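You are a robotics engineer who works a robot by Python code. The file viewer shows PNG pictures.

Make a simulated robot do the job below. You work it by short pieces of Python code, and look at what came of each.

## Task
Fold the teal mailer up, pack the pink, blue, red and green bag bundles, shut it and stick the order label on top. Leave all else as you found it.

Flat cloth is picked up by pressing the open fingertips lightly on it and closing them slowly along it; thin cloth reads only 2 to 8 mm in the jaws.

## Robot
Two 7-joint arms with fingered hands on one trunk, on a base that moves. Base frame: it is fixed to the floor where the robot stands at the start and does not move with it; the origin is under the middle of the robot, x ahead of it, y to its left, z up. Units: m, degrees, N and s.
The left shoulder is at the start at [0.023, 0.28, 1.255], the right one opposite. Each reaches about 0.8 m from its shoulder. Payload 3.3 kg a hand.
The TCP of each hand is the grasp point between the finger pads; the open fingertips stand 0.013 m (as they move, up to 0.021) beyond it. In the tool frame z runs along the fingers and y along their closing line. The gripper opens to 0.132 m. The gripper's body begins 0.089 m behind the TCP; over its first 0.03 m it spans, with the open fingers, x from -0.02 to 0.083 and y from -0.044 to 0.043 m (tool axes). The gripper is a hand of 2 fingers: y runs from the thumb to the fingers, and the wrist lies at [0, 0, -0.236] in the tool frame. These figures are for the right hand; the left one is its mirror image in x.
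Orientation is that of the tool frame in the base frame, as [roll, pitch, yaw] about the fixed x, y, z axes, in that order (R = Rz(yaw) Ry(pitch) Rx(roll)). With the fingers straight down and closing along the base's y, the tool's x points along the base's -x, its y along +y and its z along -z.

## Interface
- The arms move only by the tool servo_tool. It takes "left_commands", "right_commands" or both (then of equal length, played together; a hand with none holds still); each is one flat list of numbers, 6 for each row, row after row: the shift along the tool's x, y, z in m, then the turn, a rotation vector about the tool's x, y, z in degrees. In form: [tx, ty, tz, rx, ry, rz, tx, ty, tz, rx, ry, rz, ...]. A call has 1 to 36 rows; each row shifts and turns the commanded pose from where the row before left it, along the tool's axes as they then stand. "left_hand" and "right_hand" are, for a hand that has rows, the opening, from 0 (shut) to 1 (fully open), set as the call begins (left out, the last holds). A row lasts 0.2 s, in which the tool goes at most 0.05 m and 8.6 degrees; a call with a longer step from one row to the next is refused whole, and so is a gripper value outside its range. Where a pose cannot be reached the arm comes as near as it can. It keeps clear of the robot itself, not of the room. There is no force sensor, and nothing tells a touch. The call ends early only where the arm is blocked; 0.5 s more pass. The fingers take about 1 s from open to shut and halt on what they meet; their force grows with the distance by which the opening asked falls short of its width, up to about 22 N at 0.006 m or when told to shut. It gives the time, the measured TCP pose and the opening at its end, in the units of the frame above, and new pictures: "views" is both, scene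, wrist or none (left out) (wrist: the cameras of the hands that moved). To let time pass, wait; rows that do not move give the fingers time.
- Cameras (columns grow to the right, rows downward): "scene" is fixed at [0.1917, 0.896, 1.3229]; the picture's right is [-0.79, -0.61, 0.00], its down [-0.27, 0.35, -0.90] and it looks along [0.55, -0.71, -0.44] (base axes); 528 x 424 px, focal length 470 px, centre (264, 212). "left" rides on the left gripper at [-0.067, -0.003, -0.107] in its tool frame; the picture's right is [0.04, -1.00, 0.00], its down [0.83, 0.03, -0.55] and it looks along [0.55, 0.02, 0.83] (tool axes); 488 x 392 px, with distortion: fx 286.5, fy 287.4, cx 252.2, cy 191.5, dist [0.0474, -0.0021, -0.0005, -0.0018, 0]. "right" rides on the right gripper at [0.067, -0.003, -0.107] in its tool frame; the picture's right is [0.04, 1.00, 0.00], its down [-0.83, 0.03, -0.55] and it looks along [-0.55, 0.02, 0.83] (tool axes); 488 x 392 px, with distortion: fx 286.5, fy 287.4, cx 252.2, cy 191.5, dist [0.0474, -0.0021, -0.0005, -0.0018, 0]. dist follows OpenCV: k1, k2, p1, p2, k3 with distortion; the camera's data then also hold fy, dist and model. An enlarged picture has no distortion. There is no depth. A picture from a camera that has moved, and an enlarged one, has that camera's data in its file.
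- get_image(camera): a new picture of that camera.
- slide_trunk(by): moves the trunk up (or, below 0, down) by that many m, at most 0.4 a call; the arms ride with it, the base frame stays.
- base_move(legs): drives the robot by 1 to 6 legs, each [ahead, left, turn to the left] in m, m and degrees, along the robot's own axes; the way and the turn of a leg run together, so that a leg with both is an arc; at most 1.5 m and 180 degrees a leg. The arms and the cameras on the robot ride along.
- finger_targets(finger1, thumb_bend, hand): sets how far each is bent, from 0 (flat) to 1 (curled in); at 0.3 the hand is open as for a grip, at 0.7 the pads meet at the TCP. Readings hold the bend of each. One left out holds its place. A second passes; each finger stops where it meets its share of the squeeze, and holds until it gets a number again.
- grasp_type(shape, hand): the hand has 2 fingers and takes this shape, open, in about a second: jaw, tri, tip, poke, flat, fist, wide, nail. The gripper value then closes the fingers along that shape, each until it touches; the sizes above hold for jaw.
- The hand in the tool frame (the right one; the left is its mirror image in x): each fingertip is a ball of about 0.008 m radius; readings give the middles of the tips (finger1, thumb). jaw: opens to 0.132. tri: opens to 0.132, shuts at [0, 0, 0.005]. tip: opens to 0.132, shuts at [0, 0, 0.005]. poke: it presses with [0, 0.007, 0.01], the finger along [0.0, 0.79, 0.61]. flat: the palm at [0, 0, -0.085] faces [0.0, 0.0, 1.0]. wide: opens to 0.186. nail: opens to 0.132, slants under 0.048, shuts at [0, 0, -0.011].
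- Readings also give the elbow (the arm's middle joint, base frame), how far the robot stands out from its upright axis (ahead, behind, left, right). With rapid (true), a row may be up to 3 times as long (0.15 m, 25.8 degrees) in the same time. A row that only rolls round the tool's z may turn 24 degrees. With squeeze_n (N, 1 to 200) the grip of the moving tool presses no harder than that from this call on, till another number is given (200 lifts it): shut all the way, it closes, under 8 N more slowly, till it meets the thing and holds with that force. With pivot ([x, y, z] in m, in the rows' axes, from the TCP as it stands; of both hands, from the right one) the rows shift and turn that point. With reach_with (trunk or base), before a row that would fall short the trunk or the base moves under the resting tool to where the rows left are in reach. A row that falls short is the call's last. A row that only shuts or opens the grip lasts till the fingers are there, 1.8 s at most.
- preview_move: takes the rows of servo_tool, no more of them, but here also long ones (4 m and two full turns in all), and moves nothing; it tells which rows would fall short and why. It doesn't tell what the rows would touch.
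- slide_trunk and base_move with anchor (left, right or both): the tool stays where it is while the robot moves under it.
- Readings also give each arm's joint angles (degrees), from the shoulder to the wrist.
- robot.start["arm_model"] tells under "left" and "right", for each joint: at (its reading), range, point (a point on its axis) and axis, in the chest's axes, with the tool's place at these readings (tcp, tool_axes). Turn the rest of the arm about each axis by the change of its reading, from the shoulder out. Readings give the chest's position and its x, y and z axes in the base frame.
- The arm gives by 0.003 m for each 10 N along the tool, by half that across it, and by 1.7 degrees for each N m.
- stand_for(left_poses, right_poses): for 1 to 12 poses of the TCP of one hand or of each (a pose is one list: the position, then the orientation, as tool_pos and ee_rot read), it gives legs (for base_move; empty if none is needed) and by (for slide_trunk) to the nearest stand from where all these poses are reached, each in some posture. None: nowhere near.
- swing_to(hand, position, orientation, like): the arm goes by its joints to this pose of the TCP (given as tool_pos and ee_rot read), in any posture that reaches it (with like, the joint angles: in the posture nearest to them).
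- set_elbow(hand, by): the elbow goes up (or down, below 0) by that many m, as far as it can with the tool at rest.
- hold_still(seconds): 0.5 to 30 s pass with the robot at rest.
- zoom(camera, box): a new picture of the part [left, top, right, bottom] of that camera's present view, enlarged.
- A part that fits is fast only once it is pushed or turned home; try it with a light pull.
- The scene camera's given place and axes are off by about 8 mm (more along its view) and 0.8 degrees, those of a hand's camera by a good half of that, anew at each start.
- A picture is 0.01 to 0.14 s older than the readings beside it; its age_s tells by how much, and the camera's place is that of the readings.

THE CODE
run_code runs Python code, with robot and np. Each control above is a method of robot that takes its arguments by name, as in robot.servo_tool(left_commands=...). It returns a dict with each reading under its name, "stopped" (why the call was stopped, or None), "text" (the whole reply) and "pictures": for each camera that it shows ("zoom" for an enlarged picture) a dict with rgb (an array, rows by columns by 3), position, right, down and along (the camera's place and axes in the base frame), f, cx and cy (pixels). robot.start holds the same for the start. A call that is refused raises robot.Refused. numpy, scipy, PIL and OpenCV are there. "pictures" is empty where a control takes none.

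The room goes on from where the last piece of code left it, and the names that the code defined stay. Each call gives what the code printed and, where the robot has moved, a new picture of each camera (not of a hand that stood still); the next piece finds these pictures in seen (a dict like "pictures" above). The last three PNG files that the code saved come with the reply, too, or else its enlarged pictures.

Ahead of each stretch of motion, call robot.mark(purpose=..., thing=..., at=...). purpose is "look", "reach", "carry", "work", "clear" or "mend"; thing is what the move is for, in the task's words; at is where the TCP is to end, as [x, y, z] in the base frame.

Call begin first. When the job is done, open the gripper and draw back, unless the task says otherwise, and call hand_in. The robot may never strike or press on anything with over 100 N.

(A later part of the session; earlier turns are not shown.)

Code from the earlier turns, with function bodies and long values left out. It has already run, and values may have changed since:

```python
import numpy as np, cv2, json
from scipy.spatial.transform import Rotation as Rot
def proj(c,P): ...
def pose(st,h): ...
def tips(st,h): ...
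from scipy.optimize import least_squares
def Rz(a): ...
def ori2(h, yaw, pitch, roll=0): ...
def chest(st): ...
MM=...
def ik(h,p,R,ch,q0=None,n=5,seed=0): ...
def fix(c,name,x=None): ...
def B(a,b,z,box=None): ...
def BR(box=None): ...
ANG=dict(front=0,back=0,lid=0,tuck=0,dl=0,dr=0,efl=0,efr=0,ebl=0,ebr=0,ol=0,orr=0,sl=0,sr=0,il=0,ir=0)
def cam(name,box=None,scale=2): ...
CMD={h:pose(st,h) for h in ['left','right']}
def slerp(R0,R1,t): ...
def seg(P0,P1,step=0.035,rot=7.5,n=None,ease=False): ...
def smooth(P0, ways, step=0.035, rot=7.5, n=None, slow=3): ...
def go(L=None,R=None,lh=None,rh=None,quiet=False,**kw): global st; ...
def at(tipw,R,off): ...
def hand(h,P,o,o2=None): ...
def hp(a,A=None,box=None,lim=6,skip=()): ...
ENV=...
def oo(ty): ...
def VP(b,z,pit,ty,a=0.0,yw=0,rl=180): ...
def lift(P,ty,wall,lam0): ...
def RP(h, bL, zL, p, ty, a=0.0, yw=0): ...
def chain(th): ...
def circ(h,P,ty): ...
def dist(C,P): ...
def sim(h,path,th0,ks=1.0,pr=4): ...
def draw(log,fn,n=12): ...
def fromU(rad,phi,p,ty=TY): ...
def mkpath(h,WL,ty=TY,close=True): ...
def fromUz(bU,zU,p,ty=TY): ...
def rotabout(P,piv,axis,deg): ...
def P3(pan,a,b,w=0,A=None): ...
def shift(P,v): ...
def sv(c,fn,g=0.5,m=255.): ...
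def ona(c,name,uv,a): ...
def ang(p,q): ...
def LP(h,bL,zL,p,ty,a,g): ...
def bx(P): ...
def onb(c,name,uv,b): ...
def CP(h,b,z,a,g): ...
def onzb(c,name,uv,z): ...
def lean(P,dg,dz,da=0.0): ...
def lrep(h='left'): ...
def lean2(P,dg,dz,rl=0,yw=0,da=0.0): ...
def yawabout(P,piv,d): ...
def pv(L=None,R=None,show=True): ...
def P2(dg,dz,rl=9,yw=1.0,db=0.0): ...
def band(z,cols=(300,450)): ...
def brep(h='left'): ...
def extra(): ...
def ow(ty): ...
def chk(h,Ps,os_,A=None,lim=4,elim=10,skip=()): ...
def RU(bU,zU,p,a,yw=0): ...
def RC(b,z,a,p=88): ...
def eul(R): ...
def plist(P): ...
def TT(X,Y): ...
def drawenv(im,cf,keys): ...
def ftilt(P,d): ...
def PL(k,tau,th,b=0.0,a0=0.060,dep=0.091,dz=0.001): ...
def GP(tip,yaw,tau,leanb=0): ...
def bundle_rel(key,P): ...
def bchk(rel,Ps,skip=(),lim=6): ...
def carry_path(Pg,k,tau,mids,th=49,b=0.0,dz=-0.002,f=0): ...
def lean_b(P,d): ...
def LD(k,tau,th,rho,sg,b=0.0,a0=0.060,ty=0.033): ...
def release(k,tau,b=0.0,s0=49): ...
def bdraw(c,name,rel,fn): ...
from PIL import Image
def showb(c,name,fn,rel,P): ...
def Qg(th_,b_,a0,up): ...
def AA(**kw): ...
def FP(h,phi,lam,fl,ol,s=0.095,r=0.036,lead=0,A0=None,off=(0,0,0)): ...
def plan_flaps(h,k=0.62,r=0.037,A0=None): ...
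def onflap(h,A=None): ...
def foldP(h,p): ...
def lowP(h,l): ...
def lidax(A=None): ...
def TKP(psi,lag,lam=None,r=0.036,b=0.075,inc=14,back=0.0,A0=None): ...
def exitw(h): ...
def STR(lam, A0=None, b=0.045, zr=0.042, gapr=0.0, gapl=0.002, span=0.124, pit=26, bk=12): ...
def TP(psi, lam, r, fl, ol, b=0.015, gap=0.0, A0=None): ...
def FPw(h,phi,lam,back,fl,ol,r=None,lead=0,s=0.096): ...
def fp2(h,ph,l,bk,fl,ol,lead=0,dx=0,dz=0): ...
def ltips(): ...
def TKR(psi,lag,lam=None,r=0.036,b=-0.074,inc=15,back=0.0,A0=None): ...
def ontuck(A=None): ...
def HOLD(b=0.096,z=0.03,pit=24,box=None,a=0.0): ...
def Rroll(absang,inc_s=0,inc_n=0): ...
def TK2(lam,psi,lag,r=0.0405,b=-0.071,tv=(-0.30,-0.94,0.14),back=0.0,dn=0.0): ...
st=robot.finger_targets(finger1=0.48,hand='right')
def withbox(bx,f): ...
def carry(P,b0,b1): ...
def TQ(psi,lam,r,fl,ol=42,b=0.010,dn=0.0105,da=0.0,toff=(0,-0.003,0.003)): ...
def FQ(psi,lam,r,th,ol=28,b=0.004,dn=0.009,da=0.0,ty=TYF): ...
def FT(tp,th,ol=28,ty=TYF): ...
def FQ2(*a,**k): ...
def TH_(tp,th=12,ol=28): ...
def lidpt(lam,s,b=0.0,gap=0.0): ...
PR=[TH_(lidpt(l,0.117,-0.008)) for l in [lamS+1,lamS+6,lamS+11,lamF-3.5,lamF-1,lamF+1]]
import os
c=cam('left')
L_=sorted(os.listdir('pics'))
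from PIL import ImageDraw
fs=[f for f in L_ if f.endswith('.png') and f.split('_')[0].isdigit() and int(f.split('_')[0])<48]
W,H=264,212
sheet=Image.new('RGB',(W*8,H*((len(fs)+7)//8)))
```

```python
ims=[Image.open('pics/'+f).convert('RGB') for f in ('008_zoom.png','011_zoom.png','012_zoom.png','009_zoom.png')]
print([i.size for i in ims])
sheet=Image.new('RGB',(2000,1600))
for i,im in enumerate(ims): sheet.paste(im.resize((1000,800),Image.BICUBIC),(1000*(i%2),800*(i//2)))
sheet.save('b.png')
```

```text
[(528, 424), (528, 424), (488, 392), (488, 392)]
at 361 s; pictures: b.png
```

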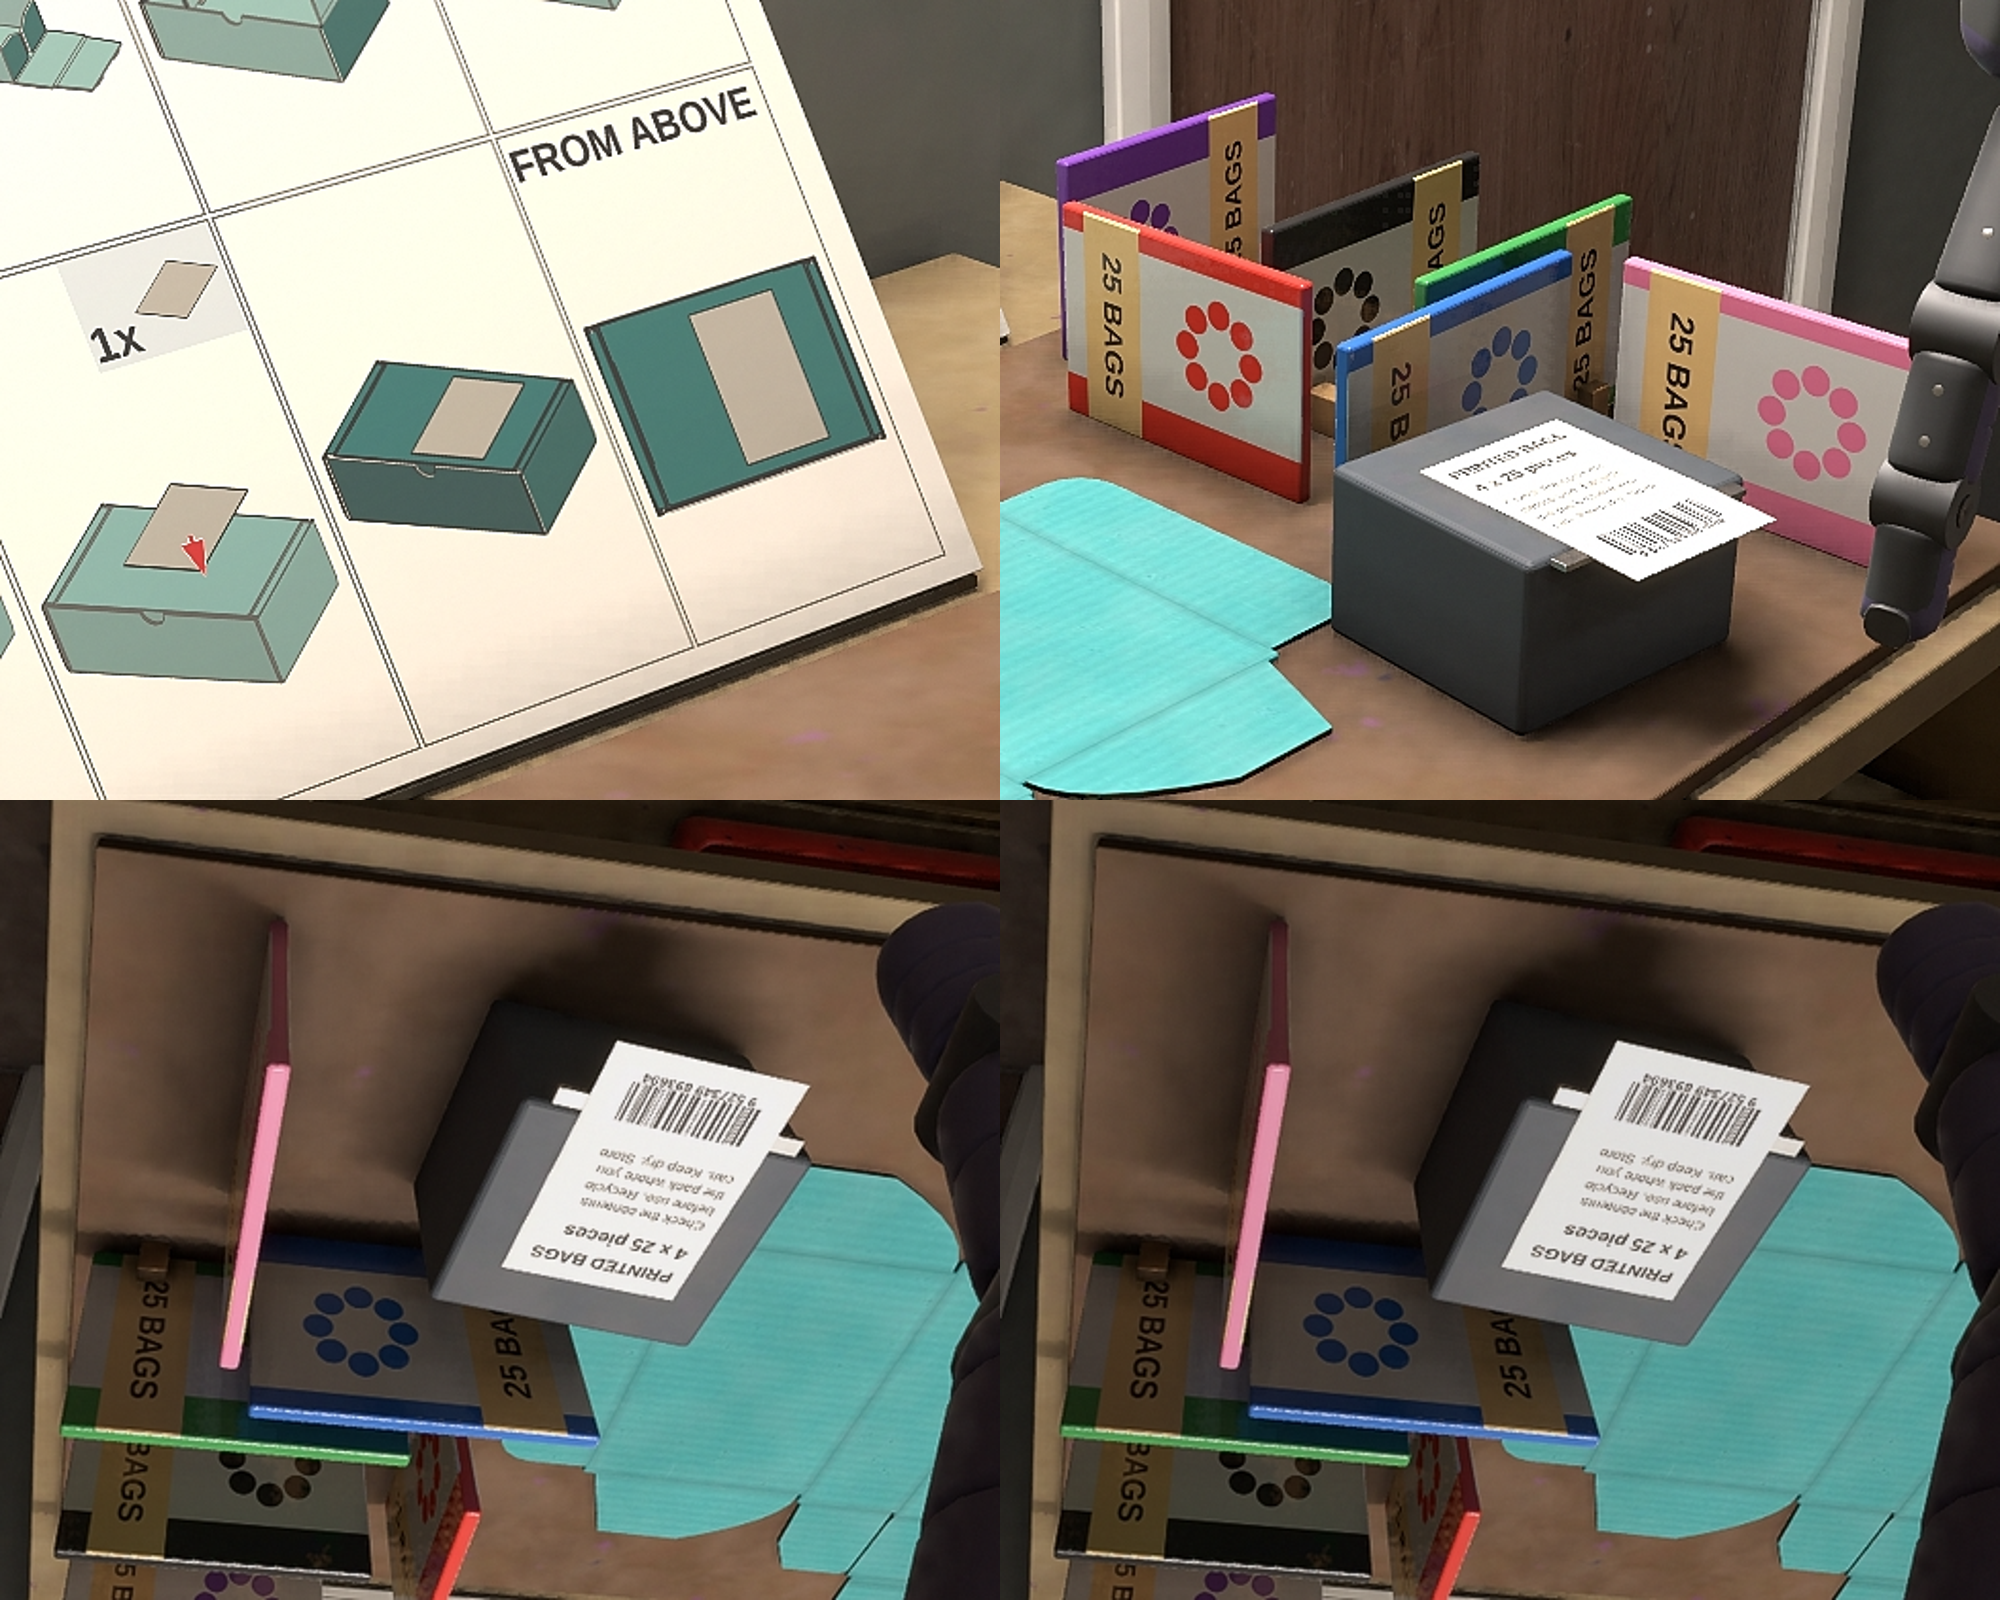

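View /workdir/runs/start0/b.png

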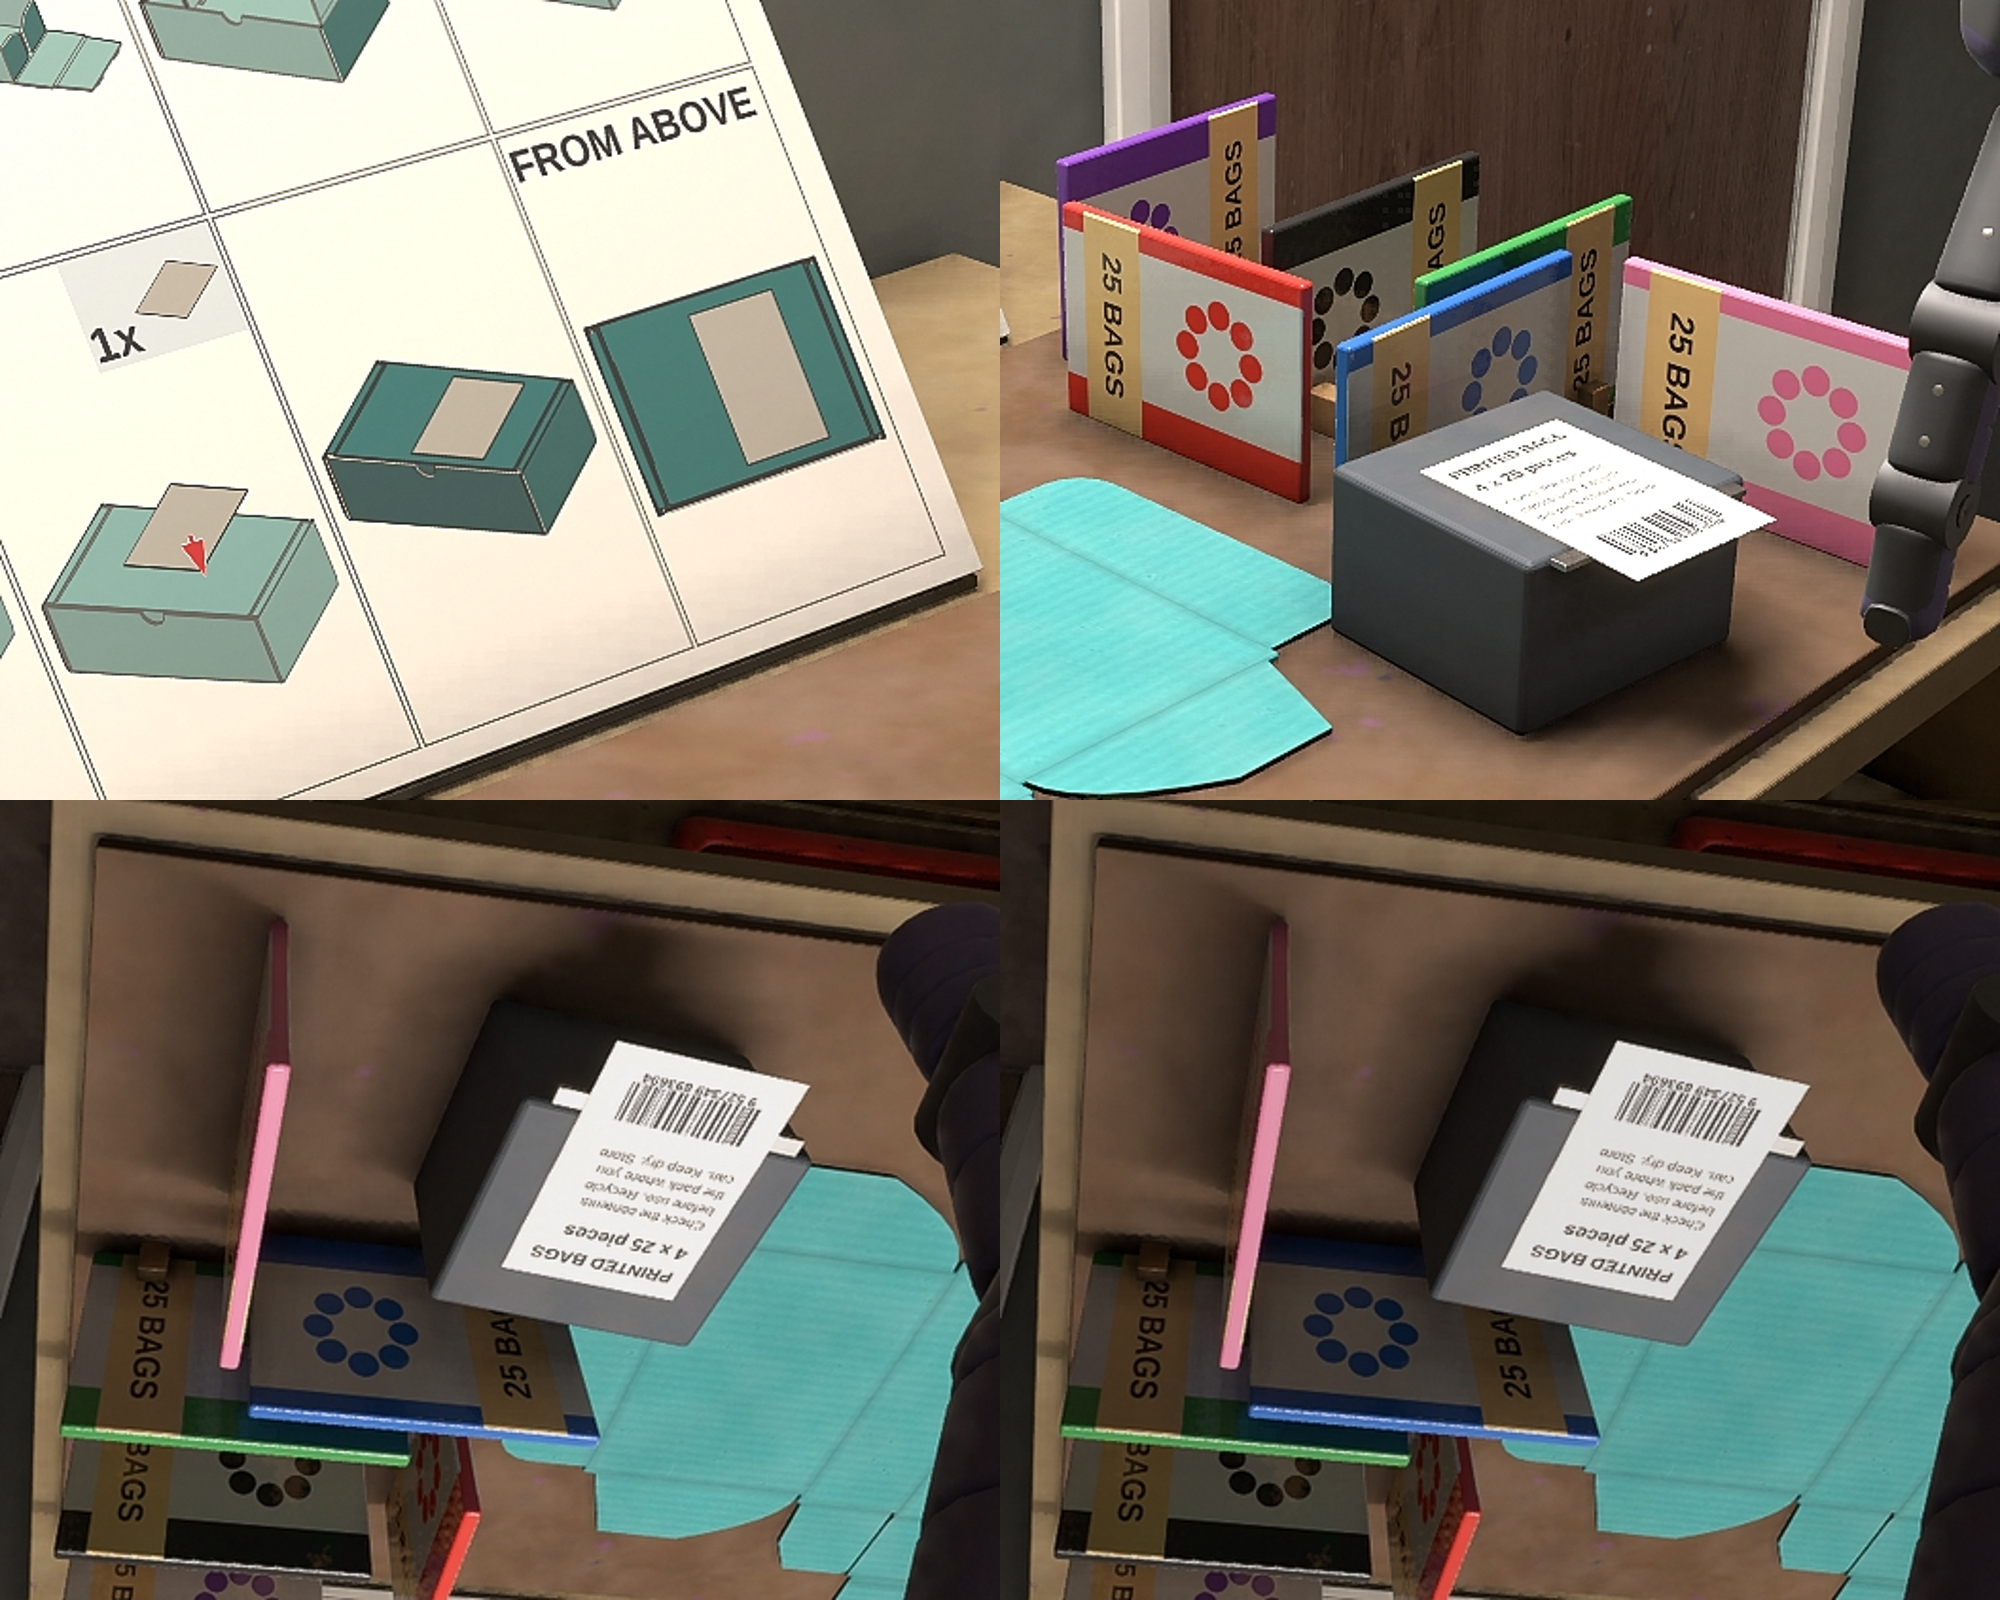

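```python
src=np.float32([(585,328),(815,257),(884,438),(660,516)]);dst=np.float32([(0.0695,0.104),(0.0695,-0.104),(-0.0695,-0.104),(-0.0695,0.104)])
Hh=cv2.getPerspectiveTransform(src,dst)
lc=cv2.perspectiveTransform(np.float32([[(689,314),(771,289),(829,436),(749,465)]]),Hh)[0];print(np.round(lc,4),lc.mean(0))
print(MM['right']['rg'])
def Ry_(d): return Rot.from_euler('y',d,degrees=True).as_matrix()
LL,LW=0.115,0.076
def pinch(c,RL,az,dep=0.011,off=0.0,pit=0):
    # c: label centre, RL: label axes (x long, towards far end); pinch dep from the near end
    return at(c+RL@np.array([-LL/2+dep,off,0]),RL@ori2('right',az,pit,RLS),[0,0,0.005])
RLS=90
print(np.round(ori2('right',0,0,90),2))
cL=np.array([0.625,0.1195,0.886]);RL0=Rz(-12.6)
def lay(sl,a0=0.0,b0=-0.024,dz=0.0):
    R=BR()@Ry_(sl);far=B(a0+LL/2,b0,0.0635+dz);return far-R@np.array([LL/2,0,0]),R
cp,cR=chest(st)
for back in (0,0.08,0.15,0.2):
  for side in (0,-0.1):
    ch=(cp+Rz(-5.7)@np.array([-back,side,0]),cR)
    out=[]
    for az in (0,20,40,60,80):
        p1=pinch(cL,RL0,az,pit=5);p2=pinch(*lay(15),az)
        r1=ik('right',*p1,ch,q0=[94,8,-124,115,-29,-26,3],n=3);r2=ik('right',*p2,ch,q0=r1[1],n=3)
        out.append((az,r1[0],r2[0]))
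    print(back,side,out)
```

```text
[[ 0.0575  0.0179]
 [ 0.0571 -0.0569]
 [-0.0551 -0.0581]
 [-0.0561  0.0171]] [ 0.0008 -0.02  ]
[[ -66.  170.]
 [ -23.  147.]
 [-147.  147.]
 [   2.  144.]
 [ -84.   84.]
 [-115.  115.]
 [-172.  172.]]
[[ 0.  0.  1.]
 [-1. -0.  0.]
 [ 0. -1.  0.]]
0 0 [(0, 5, 3), (20, 22, 8), (40, 36, 35), (60, 46, 48), (80, 52, 54)]
0 -0.1 [(0, -35, -44), (20, 9, 12), (40, 27, 36), (60, 38, 44), (80, 44, 40)]
0.08 0 [(0, 12, 14), (20, 27, 25), (40, 42, 49), (60, 53, 54), (80, 39, 42)]
0.08 -0.1 [(0, 3, 1), (20, 20, 20), (40, 35, 34), (60, 48, 38), (80, 50, 26)]
0.15 0 [(0, 19, 19), (20, 31, 38), (40, 48, 47), (60, 51, 44), (80, -43, -52)]
0.15 -0.1 [(0, 14, 0), (20, 25, 18), (40, 42, 29), (60, 56, 27), (80, 25, -70)]
0.2 0 [(0, 21, 18), (20, 36, 34), (40, 51, 41), (60, 26, 21), (80, -97, -125)]
0.2 -0.1 [(0, 16, -202), (20, 30, 13), (40, 47, 22), (60, 44, -32), (80, -45, -155)]
at 361 s; pictures: none, as the robot has not moved
```

```python
ANG['lid']=90.0-(ANG['back']-90)*0+0; print(ANG)
AZ=40
P0=CMD['right']
PG=pinch(cL,RL0,AZ,dep=0.009,pit=4)
PRE=(PG[0]-PG[1][:,2]*0.050+np.array([0,0,0.016]),RL0@ori2('right',AZ,14,90))
w1=(P0[0]+np.array([-0.004,-0.01,0.035]),slerp(P0[1],PRE[1],0.05))
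w2=(np.array([0.545,0.25,0.935]),slerp(P0[1],PRE[1],0.6))
w3=(np.array([0.528,0.15,0.92]),slerp(P0[1],PRE[1],0.92))
path=smooth(P0,[w1,w2,w3,PRE],step=0.04,rot=8)
print(len(path),PRE[0],PG[0])
pv(None,path+seg(PRE,PG))
```

```text
{'front': np.float64(89.71710357890966), 'back': np.float64(91.66263850109456), 'lid': np.float64(90.0), 'tuck': 104, 'dl': 88, 'dr': 88, 'efl': 90, 'efr': 90, 'ebl': 90, 'ebr': 90, 'ol': np.float64(90.12791260136694), 'orr': 90.3, 'sl': 90, 'sr': 90, 'il': 90, 'ir': 90, 'tilt': 0, 'roll': 0, 'dz': 0}
11 [0.529  0.1048 0.9058] [0.5732 0.1278 0.8863]
13 rows | ['every row is in reach']
at 361 s; pictures: scene
```

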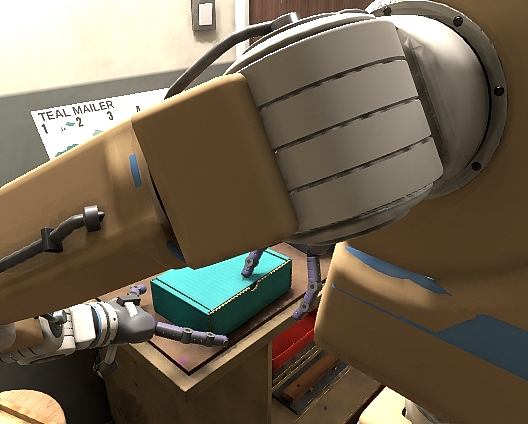

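```python
AS=AA(lid=88.4,tuck=92)
def lowclr(sl,az=AZ,dep=0.009,ty=0.0082):
    P=pinch(*lay(sl,b0=-0.020),az,dep=dep);return hp(hand('right',P,oo(ty)),AS,lim=30)
for sl in (14,16,18,20,22): print(sl,lowclr(sl)[:4])
PL=pinch(*lay(19,b0=-0.020),AZ,dep=0.009)
up=(PG[0]+np.array([-0.005,0,0.04]),PG[1])
test=path+seg(PRE,PG)+smooth(PG,[up,(PL[0]+np.array([0,-0.03,0.03]),PL[1]),PL],step=0.04)
pv(None,test)
chk('right',path,oo(0.06),A=AS,lim=6,elim=15)
```

```text
14 [('front', 'f1 l1', -2), ('lid', 'f1 l1', -2), ('tuck', 'f1 l1', -1)]
16 [('front', 'f1 l1', 2), ('lid', 'f1 l1', 2), ('tuck', 'f1 l1', 3)]
18 [('front', 'f1 l1', 6), ('lid', 'f1 l1', 6), ('tuck', 'f1 l1', 6)]
20 [('front', 'f1 l1', 10), ('lid', 'f1 l1', 10), ('tuck', 'f1 l1', 11)]
22 [('front', 'f1 l1', 14), ('lid', 'f1 l1', 14), ('tuck', 'f1 l1', 15)]
22 rows | ['every row is in reach']
at 361 s; pictures: scene
```

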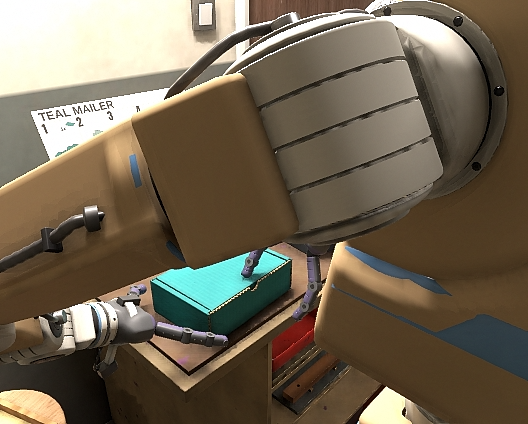

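```python
robot.mark(purpose='clear',thing='mailer lid',at=[float(x) for x in path[0][0]])
r_=seg(P0,path[0],n=2)
print(path[0][0]-P0[0])
if pv(None,r_): go(None,r_)
c=cam('scene',[110,200,320,370],2); sv(c,'s1.png',0.9)
c=cam('left'); sv(c,'s3.png',0.7)
```

```text
[-0.0043 -0.0172  0.0334]
2 rows | ['every row is in reach']
t 362.0 chest [0.2547, 0.4226, 1.2528] stopped None
  left [0.6684 0.4917 0.8402] err mm [ 1.4 -3.  -0.4] deg [ 0.4 -0.3  0.1] gap 0.181 q [62.7, 37.2, -111.2, 70.3, -0.7, 41.1, -39.0] el [0.5238, 0.832, 1.1266]
  right [0.5546 0.379  0.9093] err mm [-1.6  0.7  1.9] deg [ 0.1 -0.2 -0.2] gap 0.1017 q [99.9, 10.4, -124.8, 125.2, -31.7, -33.1, 6.6] el [0.5267, 0.083, 1.281]
at 362 s; pictures: scene, right, s1.png, s3.png
```

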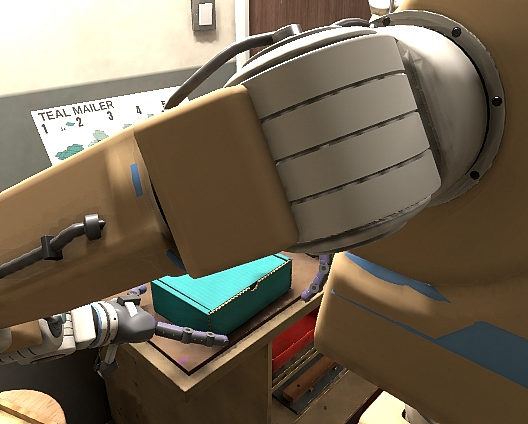

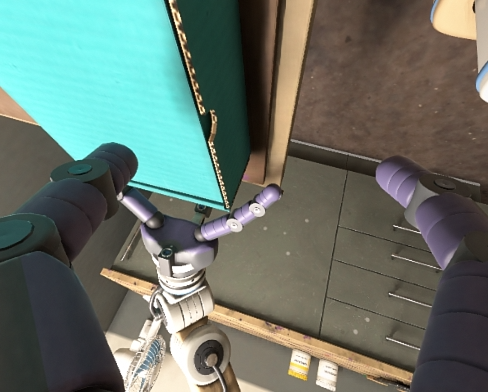

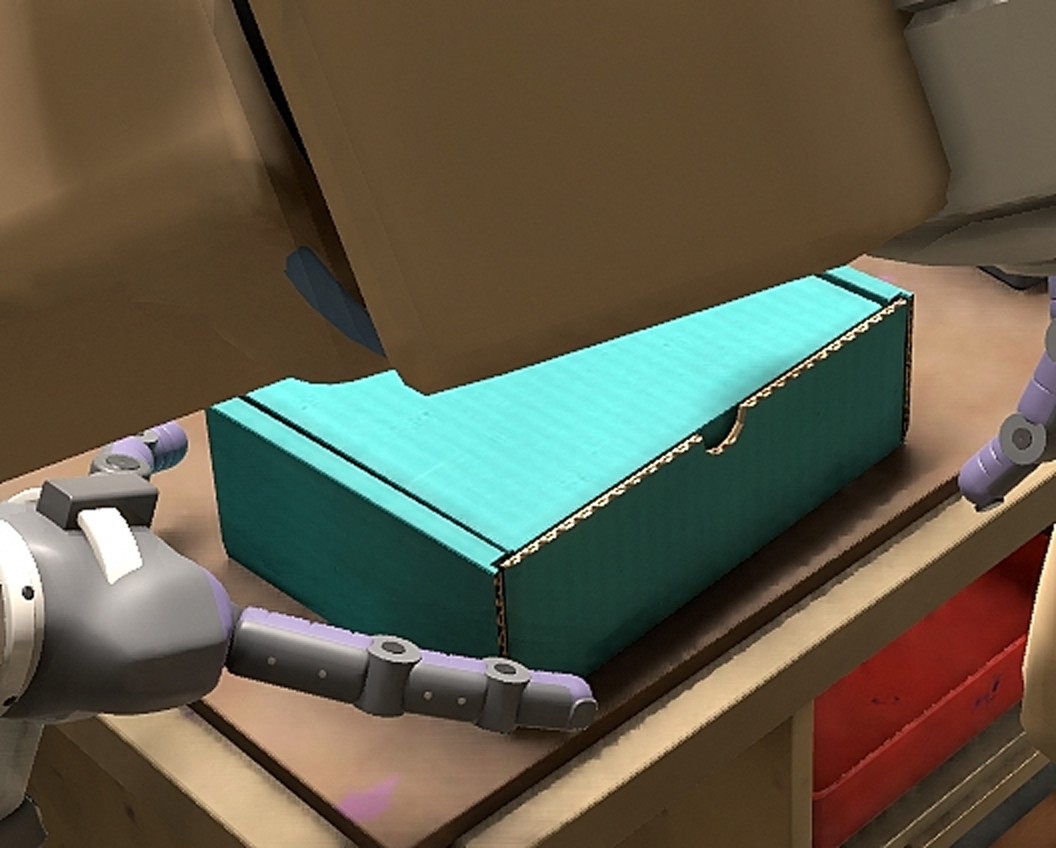

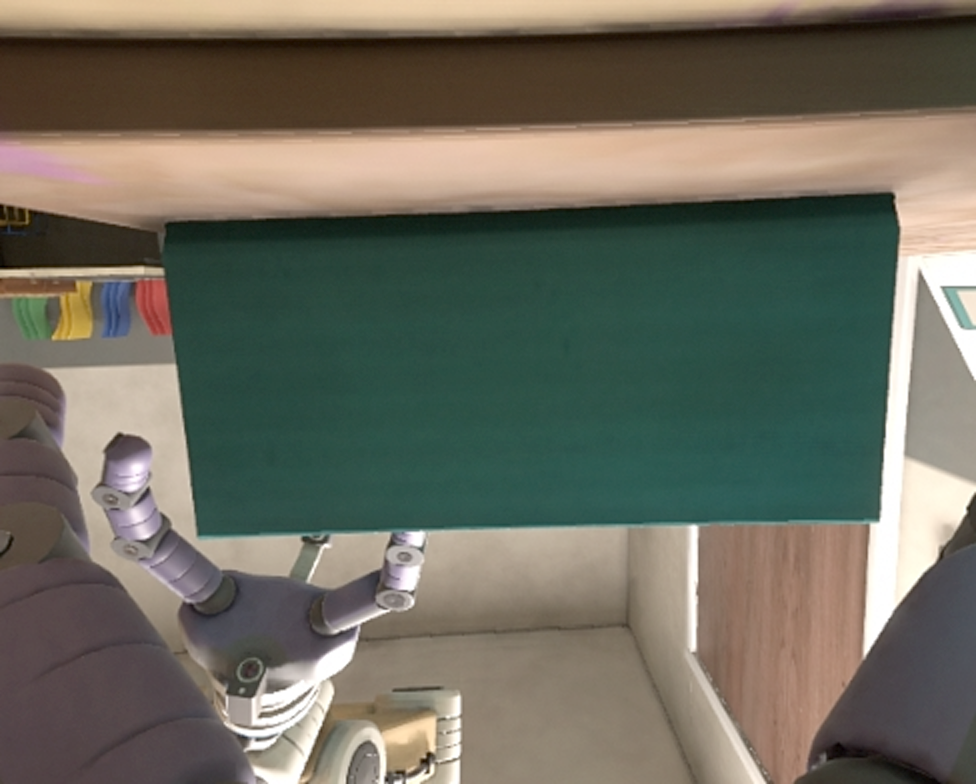

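```python
robot.mark(purpose='reach',thing='order label',at=[float(x) for x in PG[0]])
r_=smooth(CMD['right'],[w2,w3,PRE],step=0.04,rot=8)
chk('right',r_,oo(0.024),A=AS,lim=8,elim=15)
if pv(None,r_): go(None,r_,rh=ow(0.024))
c=cam('right',scale=3); im=(255*(c['rgb']/255.)**0.8).astype(np.uint8).copy(); drawenv(im,fix(c,'right'),['label','printer']); Image.fromarray(im).save('s2.png'); RP=c
```

```text
10 rows | ['every row is in reach']
t 365.4 chest [0.2531, 0.4212, 1.2547] stopped None
  left [0.667  0.4915 0.8399] err mm [ 0.  -3.2 -0.7] deg [ 0.5 -0.3  0.1] gap 0.181 q [62.1, 36.5, -111.1, 68.9, -0.4, 41.7, -39.0] el [0.5262, 0.8284, 1.1281]
  right [0.5296 0.105  0.9069] err mm [0.6 0.2 1.1] deg [ 0.1 -0.3  0.3] gap 0.0313 q [3.3, 74.7, -83.9, 117.0, 49.9, 10.0, -137.8] el [0.2238, -0.1327, 1.1492]
at 365 s; pictures: scene, right, s2.png
```

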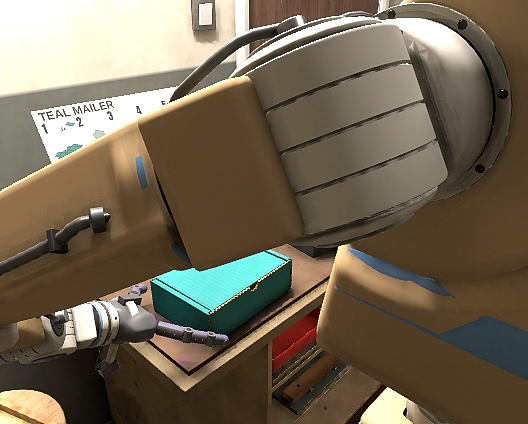

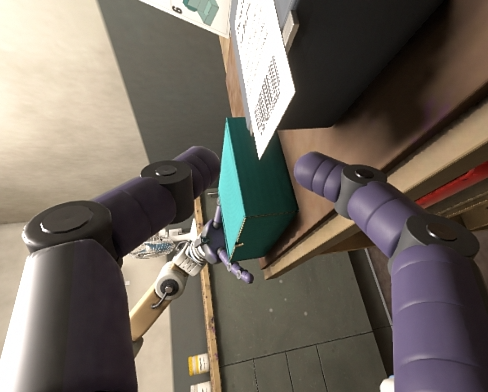

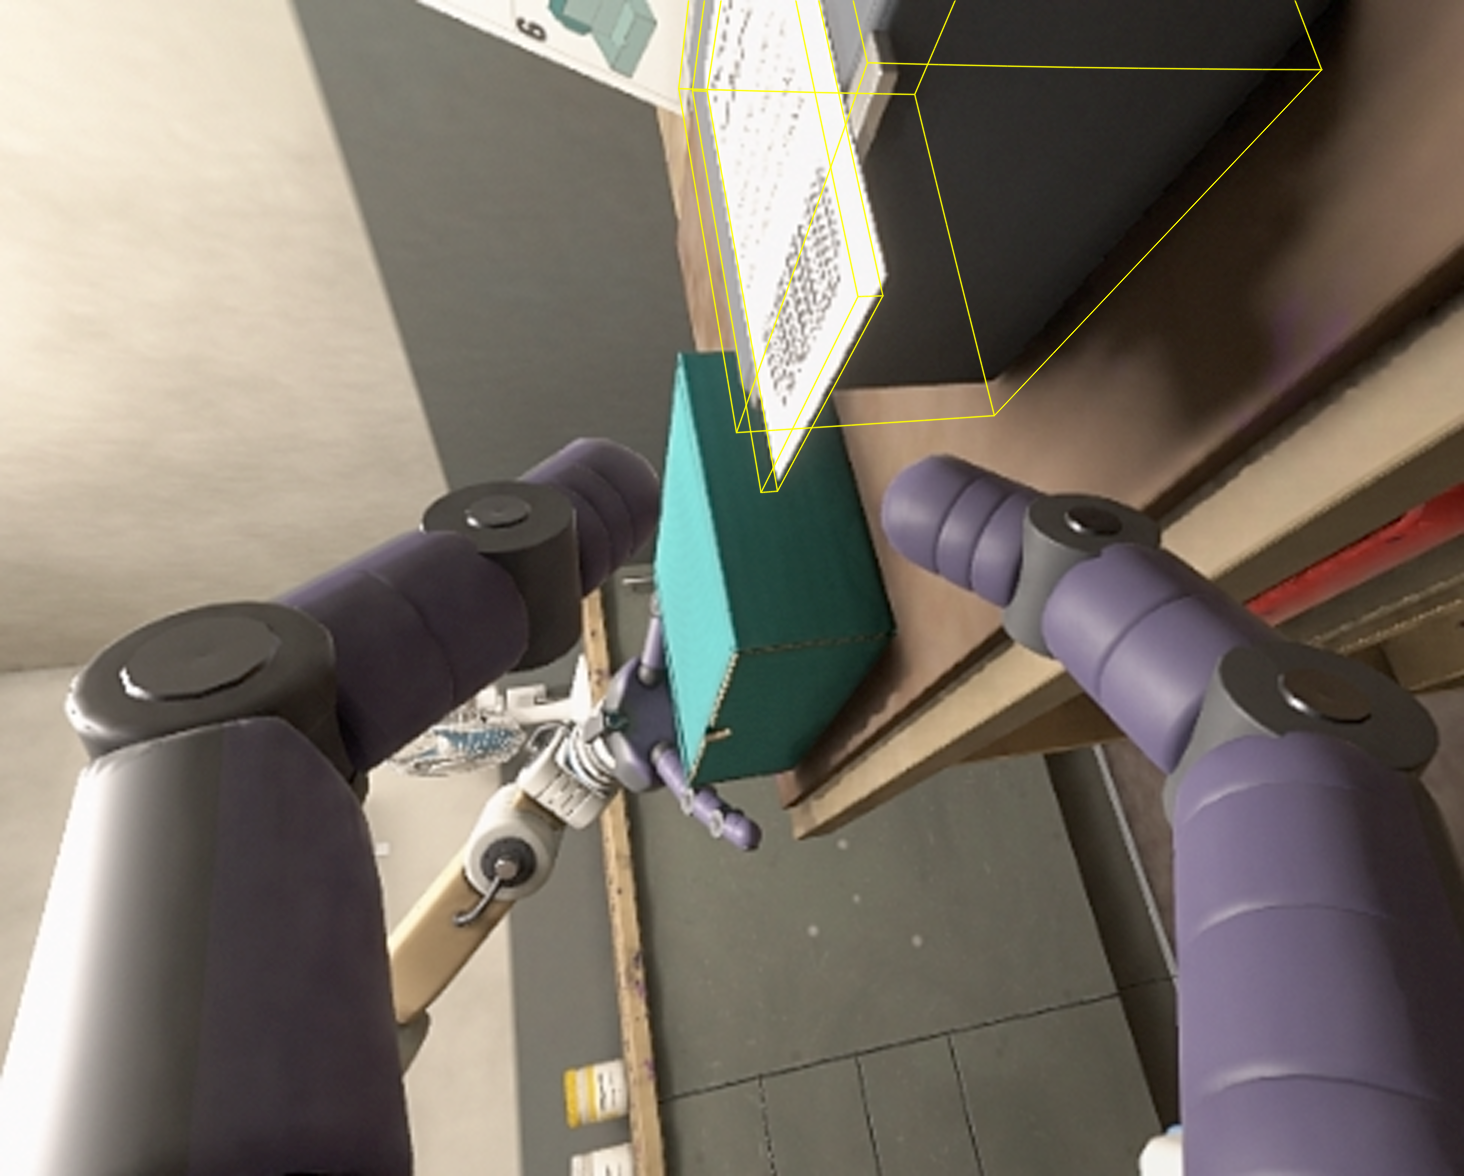

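```python
z=cam('right',[170,0,370,170],3); sv(z,'s2.png',0.9); ZL=z; print(z['rgb'].shape)
cf=fix(RP,'right')
def lcorn(c,R): return np.array([c+R@np.array([sx*LL/2,sy*LW/2,0]) for sx,sy in [(-1,1),(-1,-1),(1,1),(1,-1)]])
obs=np.array([(779,481),(886,275),(709,95)])
def f(x): return np.r_[(proj(cf,lcorn(x[:3],Rz(x[3]))[:3])-obs).ravel()]
r=least_squares(f,[*cL,-12.6],x_scale=[.001,.001,.001,1]);print(r.x,r.fun)
```

```text
(1176, 1464, 3)
[  0.6288   0.1209   0.8826 -10.9409] [ 2.7775  1.1316 -2.0978 -0.2676  0.5256 -0.8147]
at 365 s; pictures: s2.png
```

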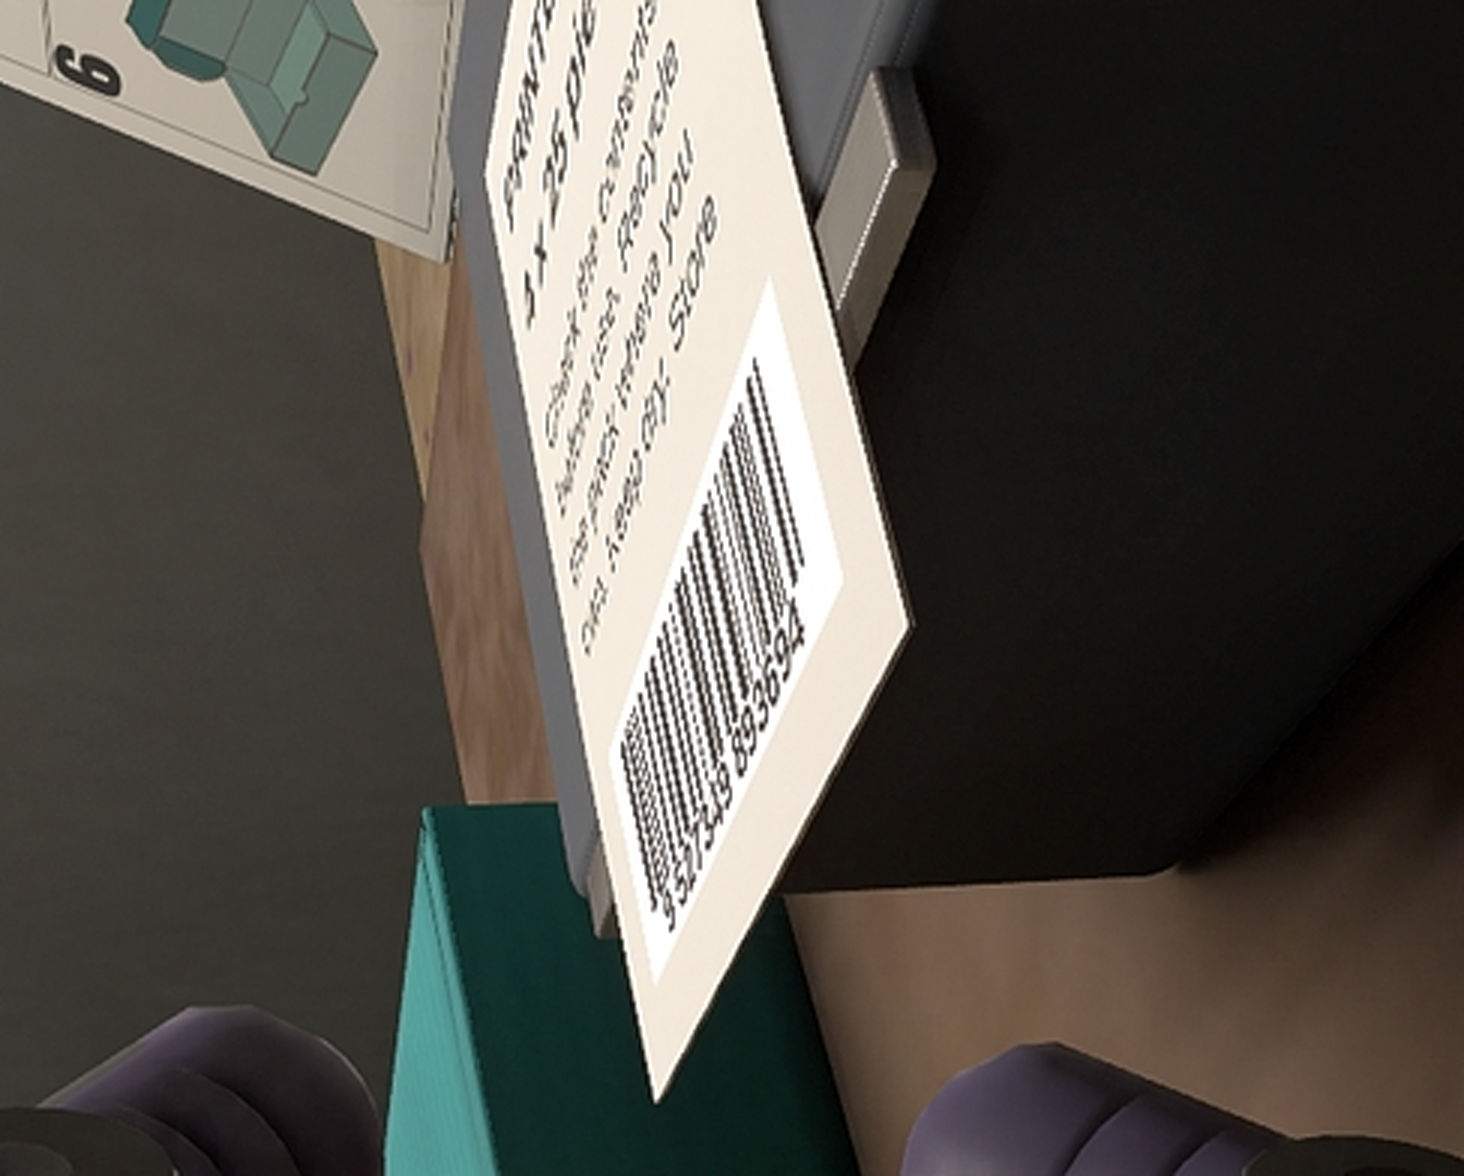

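```python
cf=fix(ZL,'right');obs=np.array([(656,1102),(908,624),(485,178)])
for LL,LW in [(0.113,0.075),(0.1143,0.0762),(0.115,0.076)]:
    r=least_squares(f,[*cL,-12.6],x_scale=[.001,.001,.001,1]);print(r.x,r.fun,lcorn(r.x[:3],Rz(r.x[3]))[:2].mean(0))
LL,LW=0.1143,0.0762
r=least_squares(f,[*cL,-12.6],x_scale=[.001,.001,.001,1]);cL=r.x[:3].copy();RL0=Rz(r.x[3])
ENV['label']=(cL,RL0,np.array([LL/2,LW/2,0.0004]))
# tear bar front top edge point, assuming it is level with the printer top
def onz(cf,uv,z):
    v=cf['along']+cf['right']*(uv[0]-cf['cx'])/cf['f']+cf['down']*(uv[1]-cf['cy'])/cf.get('fy',cf['f']);return cf['position']+v*(z-cf['position'][2])/v[2]
for uv in [(893,165),(838,305),(598,935)]:
    print(np.round(RL0.T@(onz(cf,uv,cL[2]-0.001)-cL),4))
print(tips(st,'right'),pose(st,'right')[0])
```

```text
[  0.6234   0.1148   0.8853 -12.1319] [ 0.5961  2.8443 -3.1211 -1.0441  4.9229 -1.4104] [0.5681 0.1266 0.8853]
[  0.6253   0.1161   0.8847 -12.2377] [-0.0005  2.6882 -2.7639 -1.0161  4.972  -1.2761] [0.5694 0.1282 0.8847]
[  0.626    0.1166   0.8845 -12.0294] [ 1.1729  2.9924 -3.4659 -1.0706  4.8726 -1.5386] [0.5697 0.1286 0.8845]
[-0.0317 -0.0485 -0.001 ]
[-0.0314 -0.037  -0.001 ]
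[-0.0311  0.0524 -0.001 ]
[[0.5291 0.1054 0.8833]
 [0.5392 0.1104 0.9295]] [0.5296 0.105  0.9069]
at 365 s; pictures: none, as the robot has not moved
```

```python
DEP=0.010
PG=shift(pinch(cL,RL0,AZ,dep=DEP,pit=1),np.array([-0.0005,0,-0.0008]))
mid=(PG[0]-PG[1][:,2]*0.022+np.array([0,0,0.002]),slerp(PRE[1],PG[1],0.75))
r_=smooth(CMD['right'],[mid,PG],step=0.025,slow=2)
chk('right',r_,oo(0.024),A=AS,lim=8,elim=14)
robot.mark(purpose='reach',thing='order label',at=[float(x) for x in PG[0]])
if pv(None,r_): go(None,r_)
c=cam('right',scale=3); im=(255*(c['rgb']/255.)**0.8).astype(np.uint8).copy(); drawenv(im,fix(c,'right'),['label']); Image.fromarray(im).save('s2.png'); RP2=c
print(tips(st,'right'))
```

```text
right 1 [] [('label', 'f1 tip', 14)]
   right 2 [] [('printer', 'f1 tip', 13)]
   right 3 [] [('printer', 'f1 tip', 8)]
4 rows | ['every row is in reach']
t 366.8 chest [0.2533, 0.4214, 1.2547] stopped None
  left [0.667  0.4916 0.8399] err mm [ 0.  -3.1 -0.7] deg [ 0.5 -0.3  0.1] gap 0.181 q [62.1, 36.5, -111.1, 69.0, -0.4, 41.7, -39.0] el [0.5262, 0.8284, 1.1281]
  right [0.5741 0.1248 0.8844] err mm [-0.2  1.   0.4] deg [ 0.4 -0.1  0.2] gap 0.0313 q [5.2, 57.2, -79.7, 94.5, 54.3, 22.6, -130.9] el [0.2379, -0.0888, 1.0758]
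[[0.5782 0.1278 0.8613]
 [0.579  0.1276 0.9089]]
at 367 s; pictures: scene, right, s2.png
```

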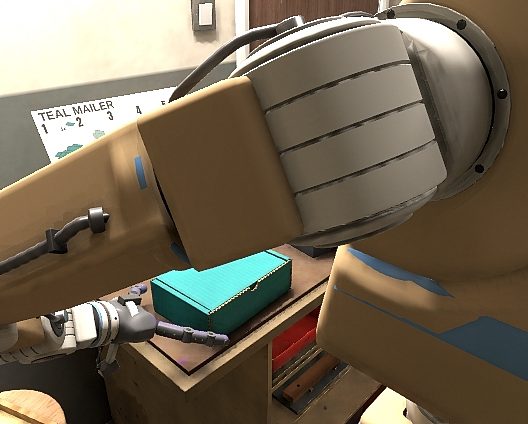

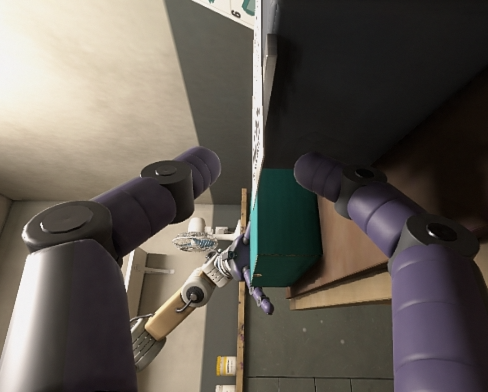

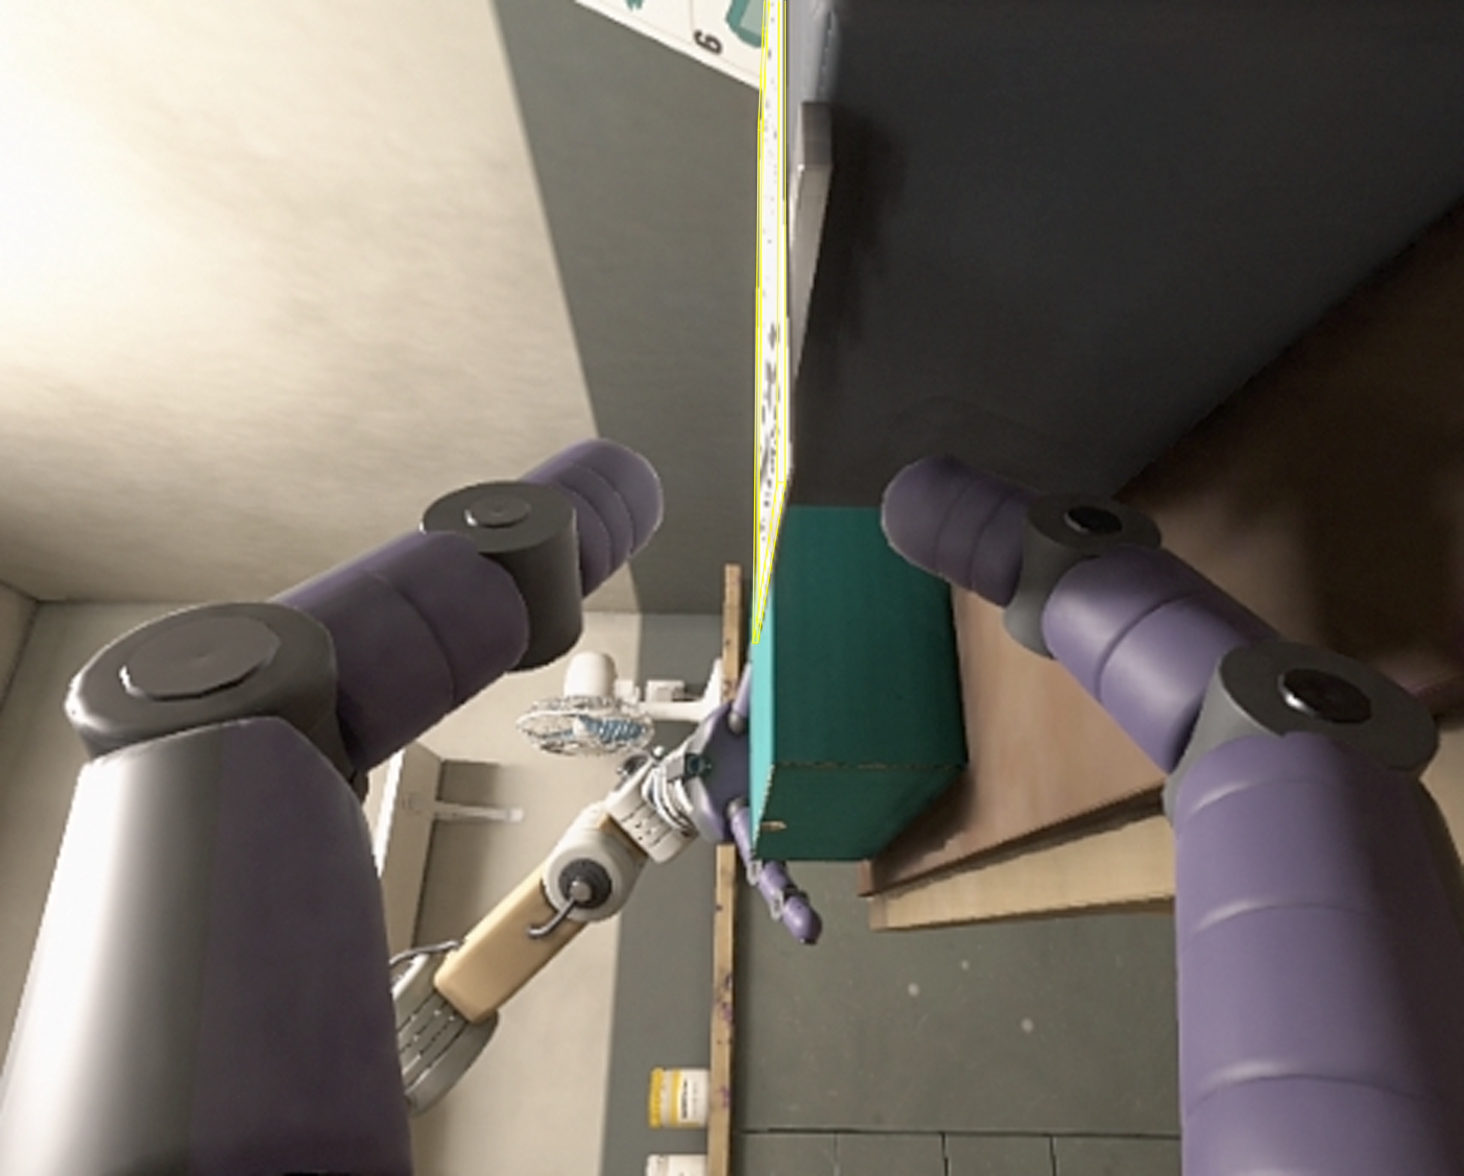

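```python
robot.mark(purpose='reach',thing='order label',at=[float(x) for x in PG[0]])
go(None,[CMD['right']],rh=0.0,squeeze_n=10)
c=cam('right',scale=3); im=(255*(c['rgb']/255.)**0.8).astype(np.uint8).copy(); drawenv(im,fix(c,'right'),['label']); Image.fromarray(im).save('s2.png')
print(tips(st,'right'))
```

```text
t 368.4 chest [0.2535, 0.4216, 1.2547] stopped None
  left [0.6671 0.4917 0.8398] err mm [ 0.1 -3.  -0.8] deg [ 0.4 -0.3  0.1] gap 0.181 q [62.1, 36.5, -111.1, 68.9, -0.4, 41.7, -39.0] el [0.5262, 0.8284, 1.1281]
  right [0.5744 0.125  0.8845] err mm [0.1 1.2 0.5] deg [ 0.4 -0.   0.2] gap 0.0 q [5.2, 57.2, -79.7, 94.6, 54.2, 22.5, -130.9] el [0.2379, -0.0888, 1.0758]
[[0.5783 0.1267 0.8786]
 [0.5782 0.127  0.8915]]
at 368 s; pictures: scene, right, s2.png
```

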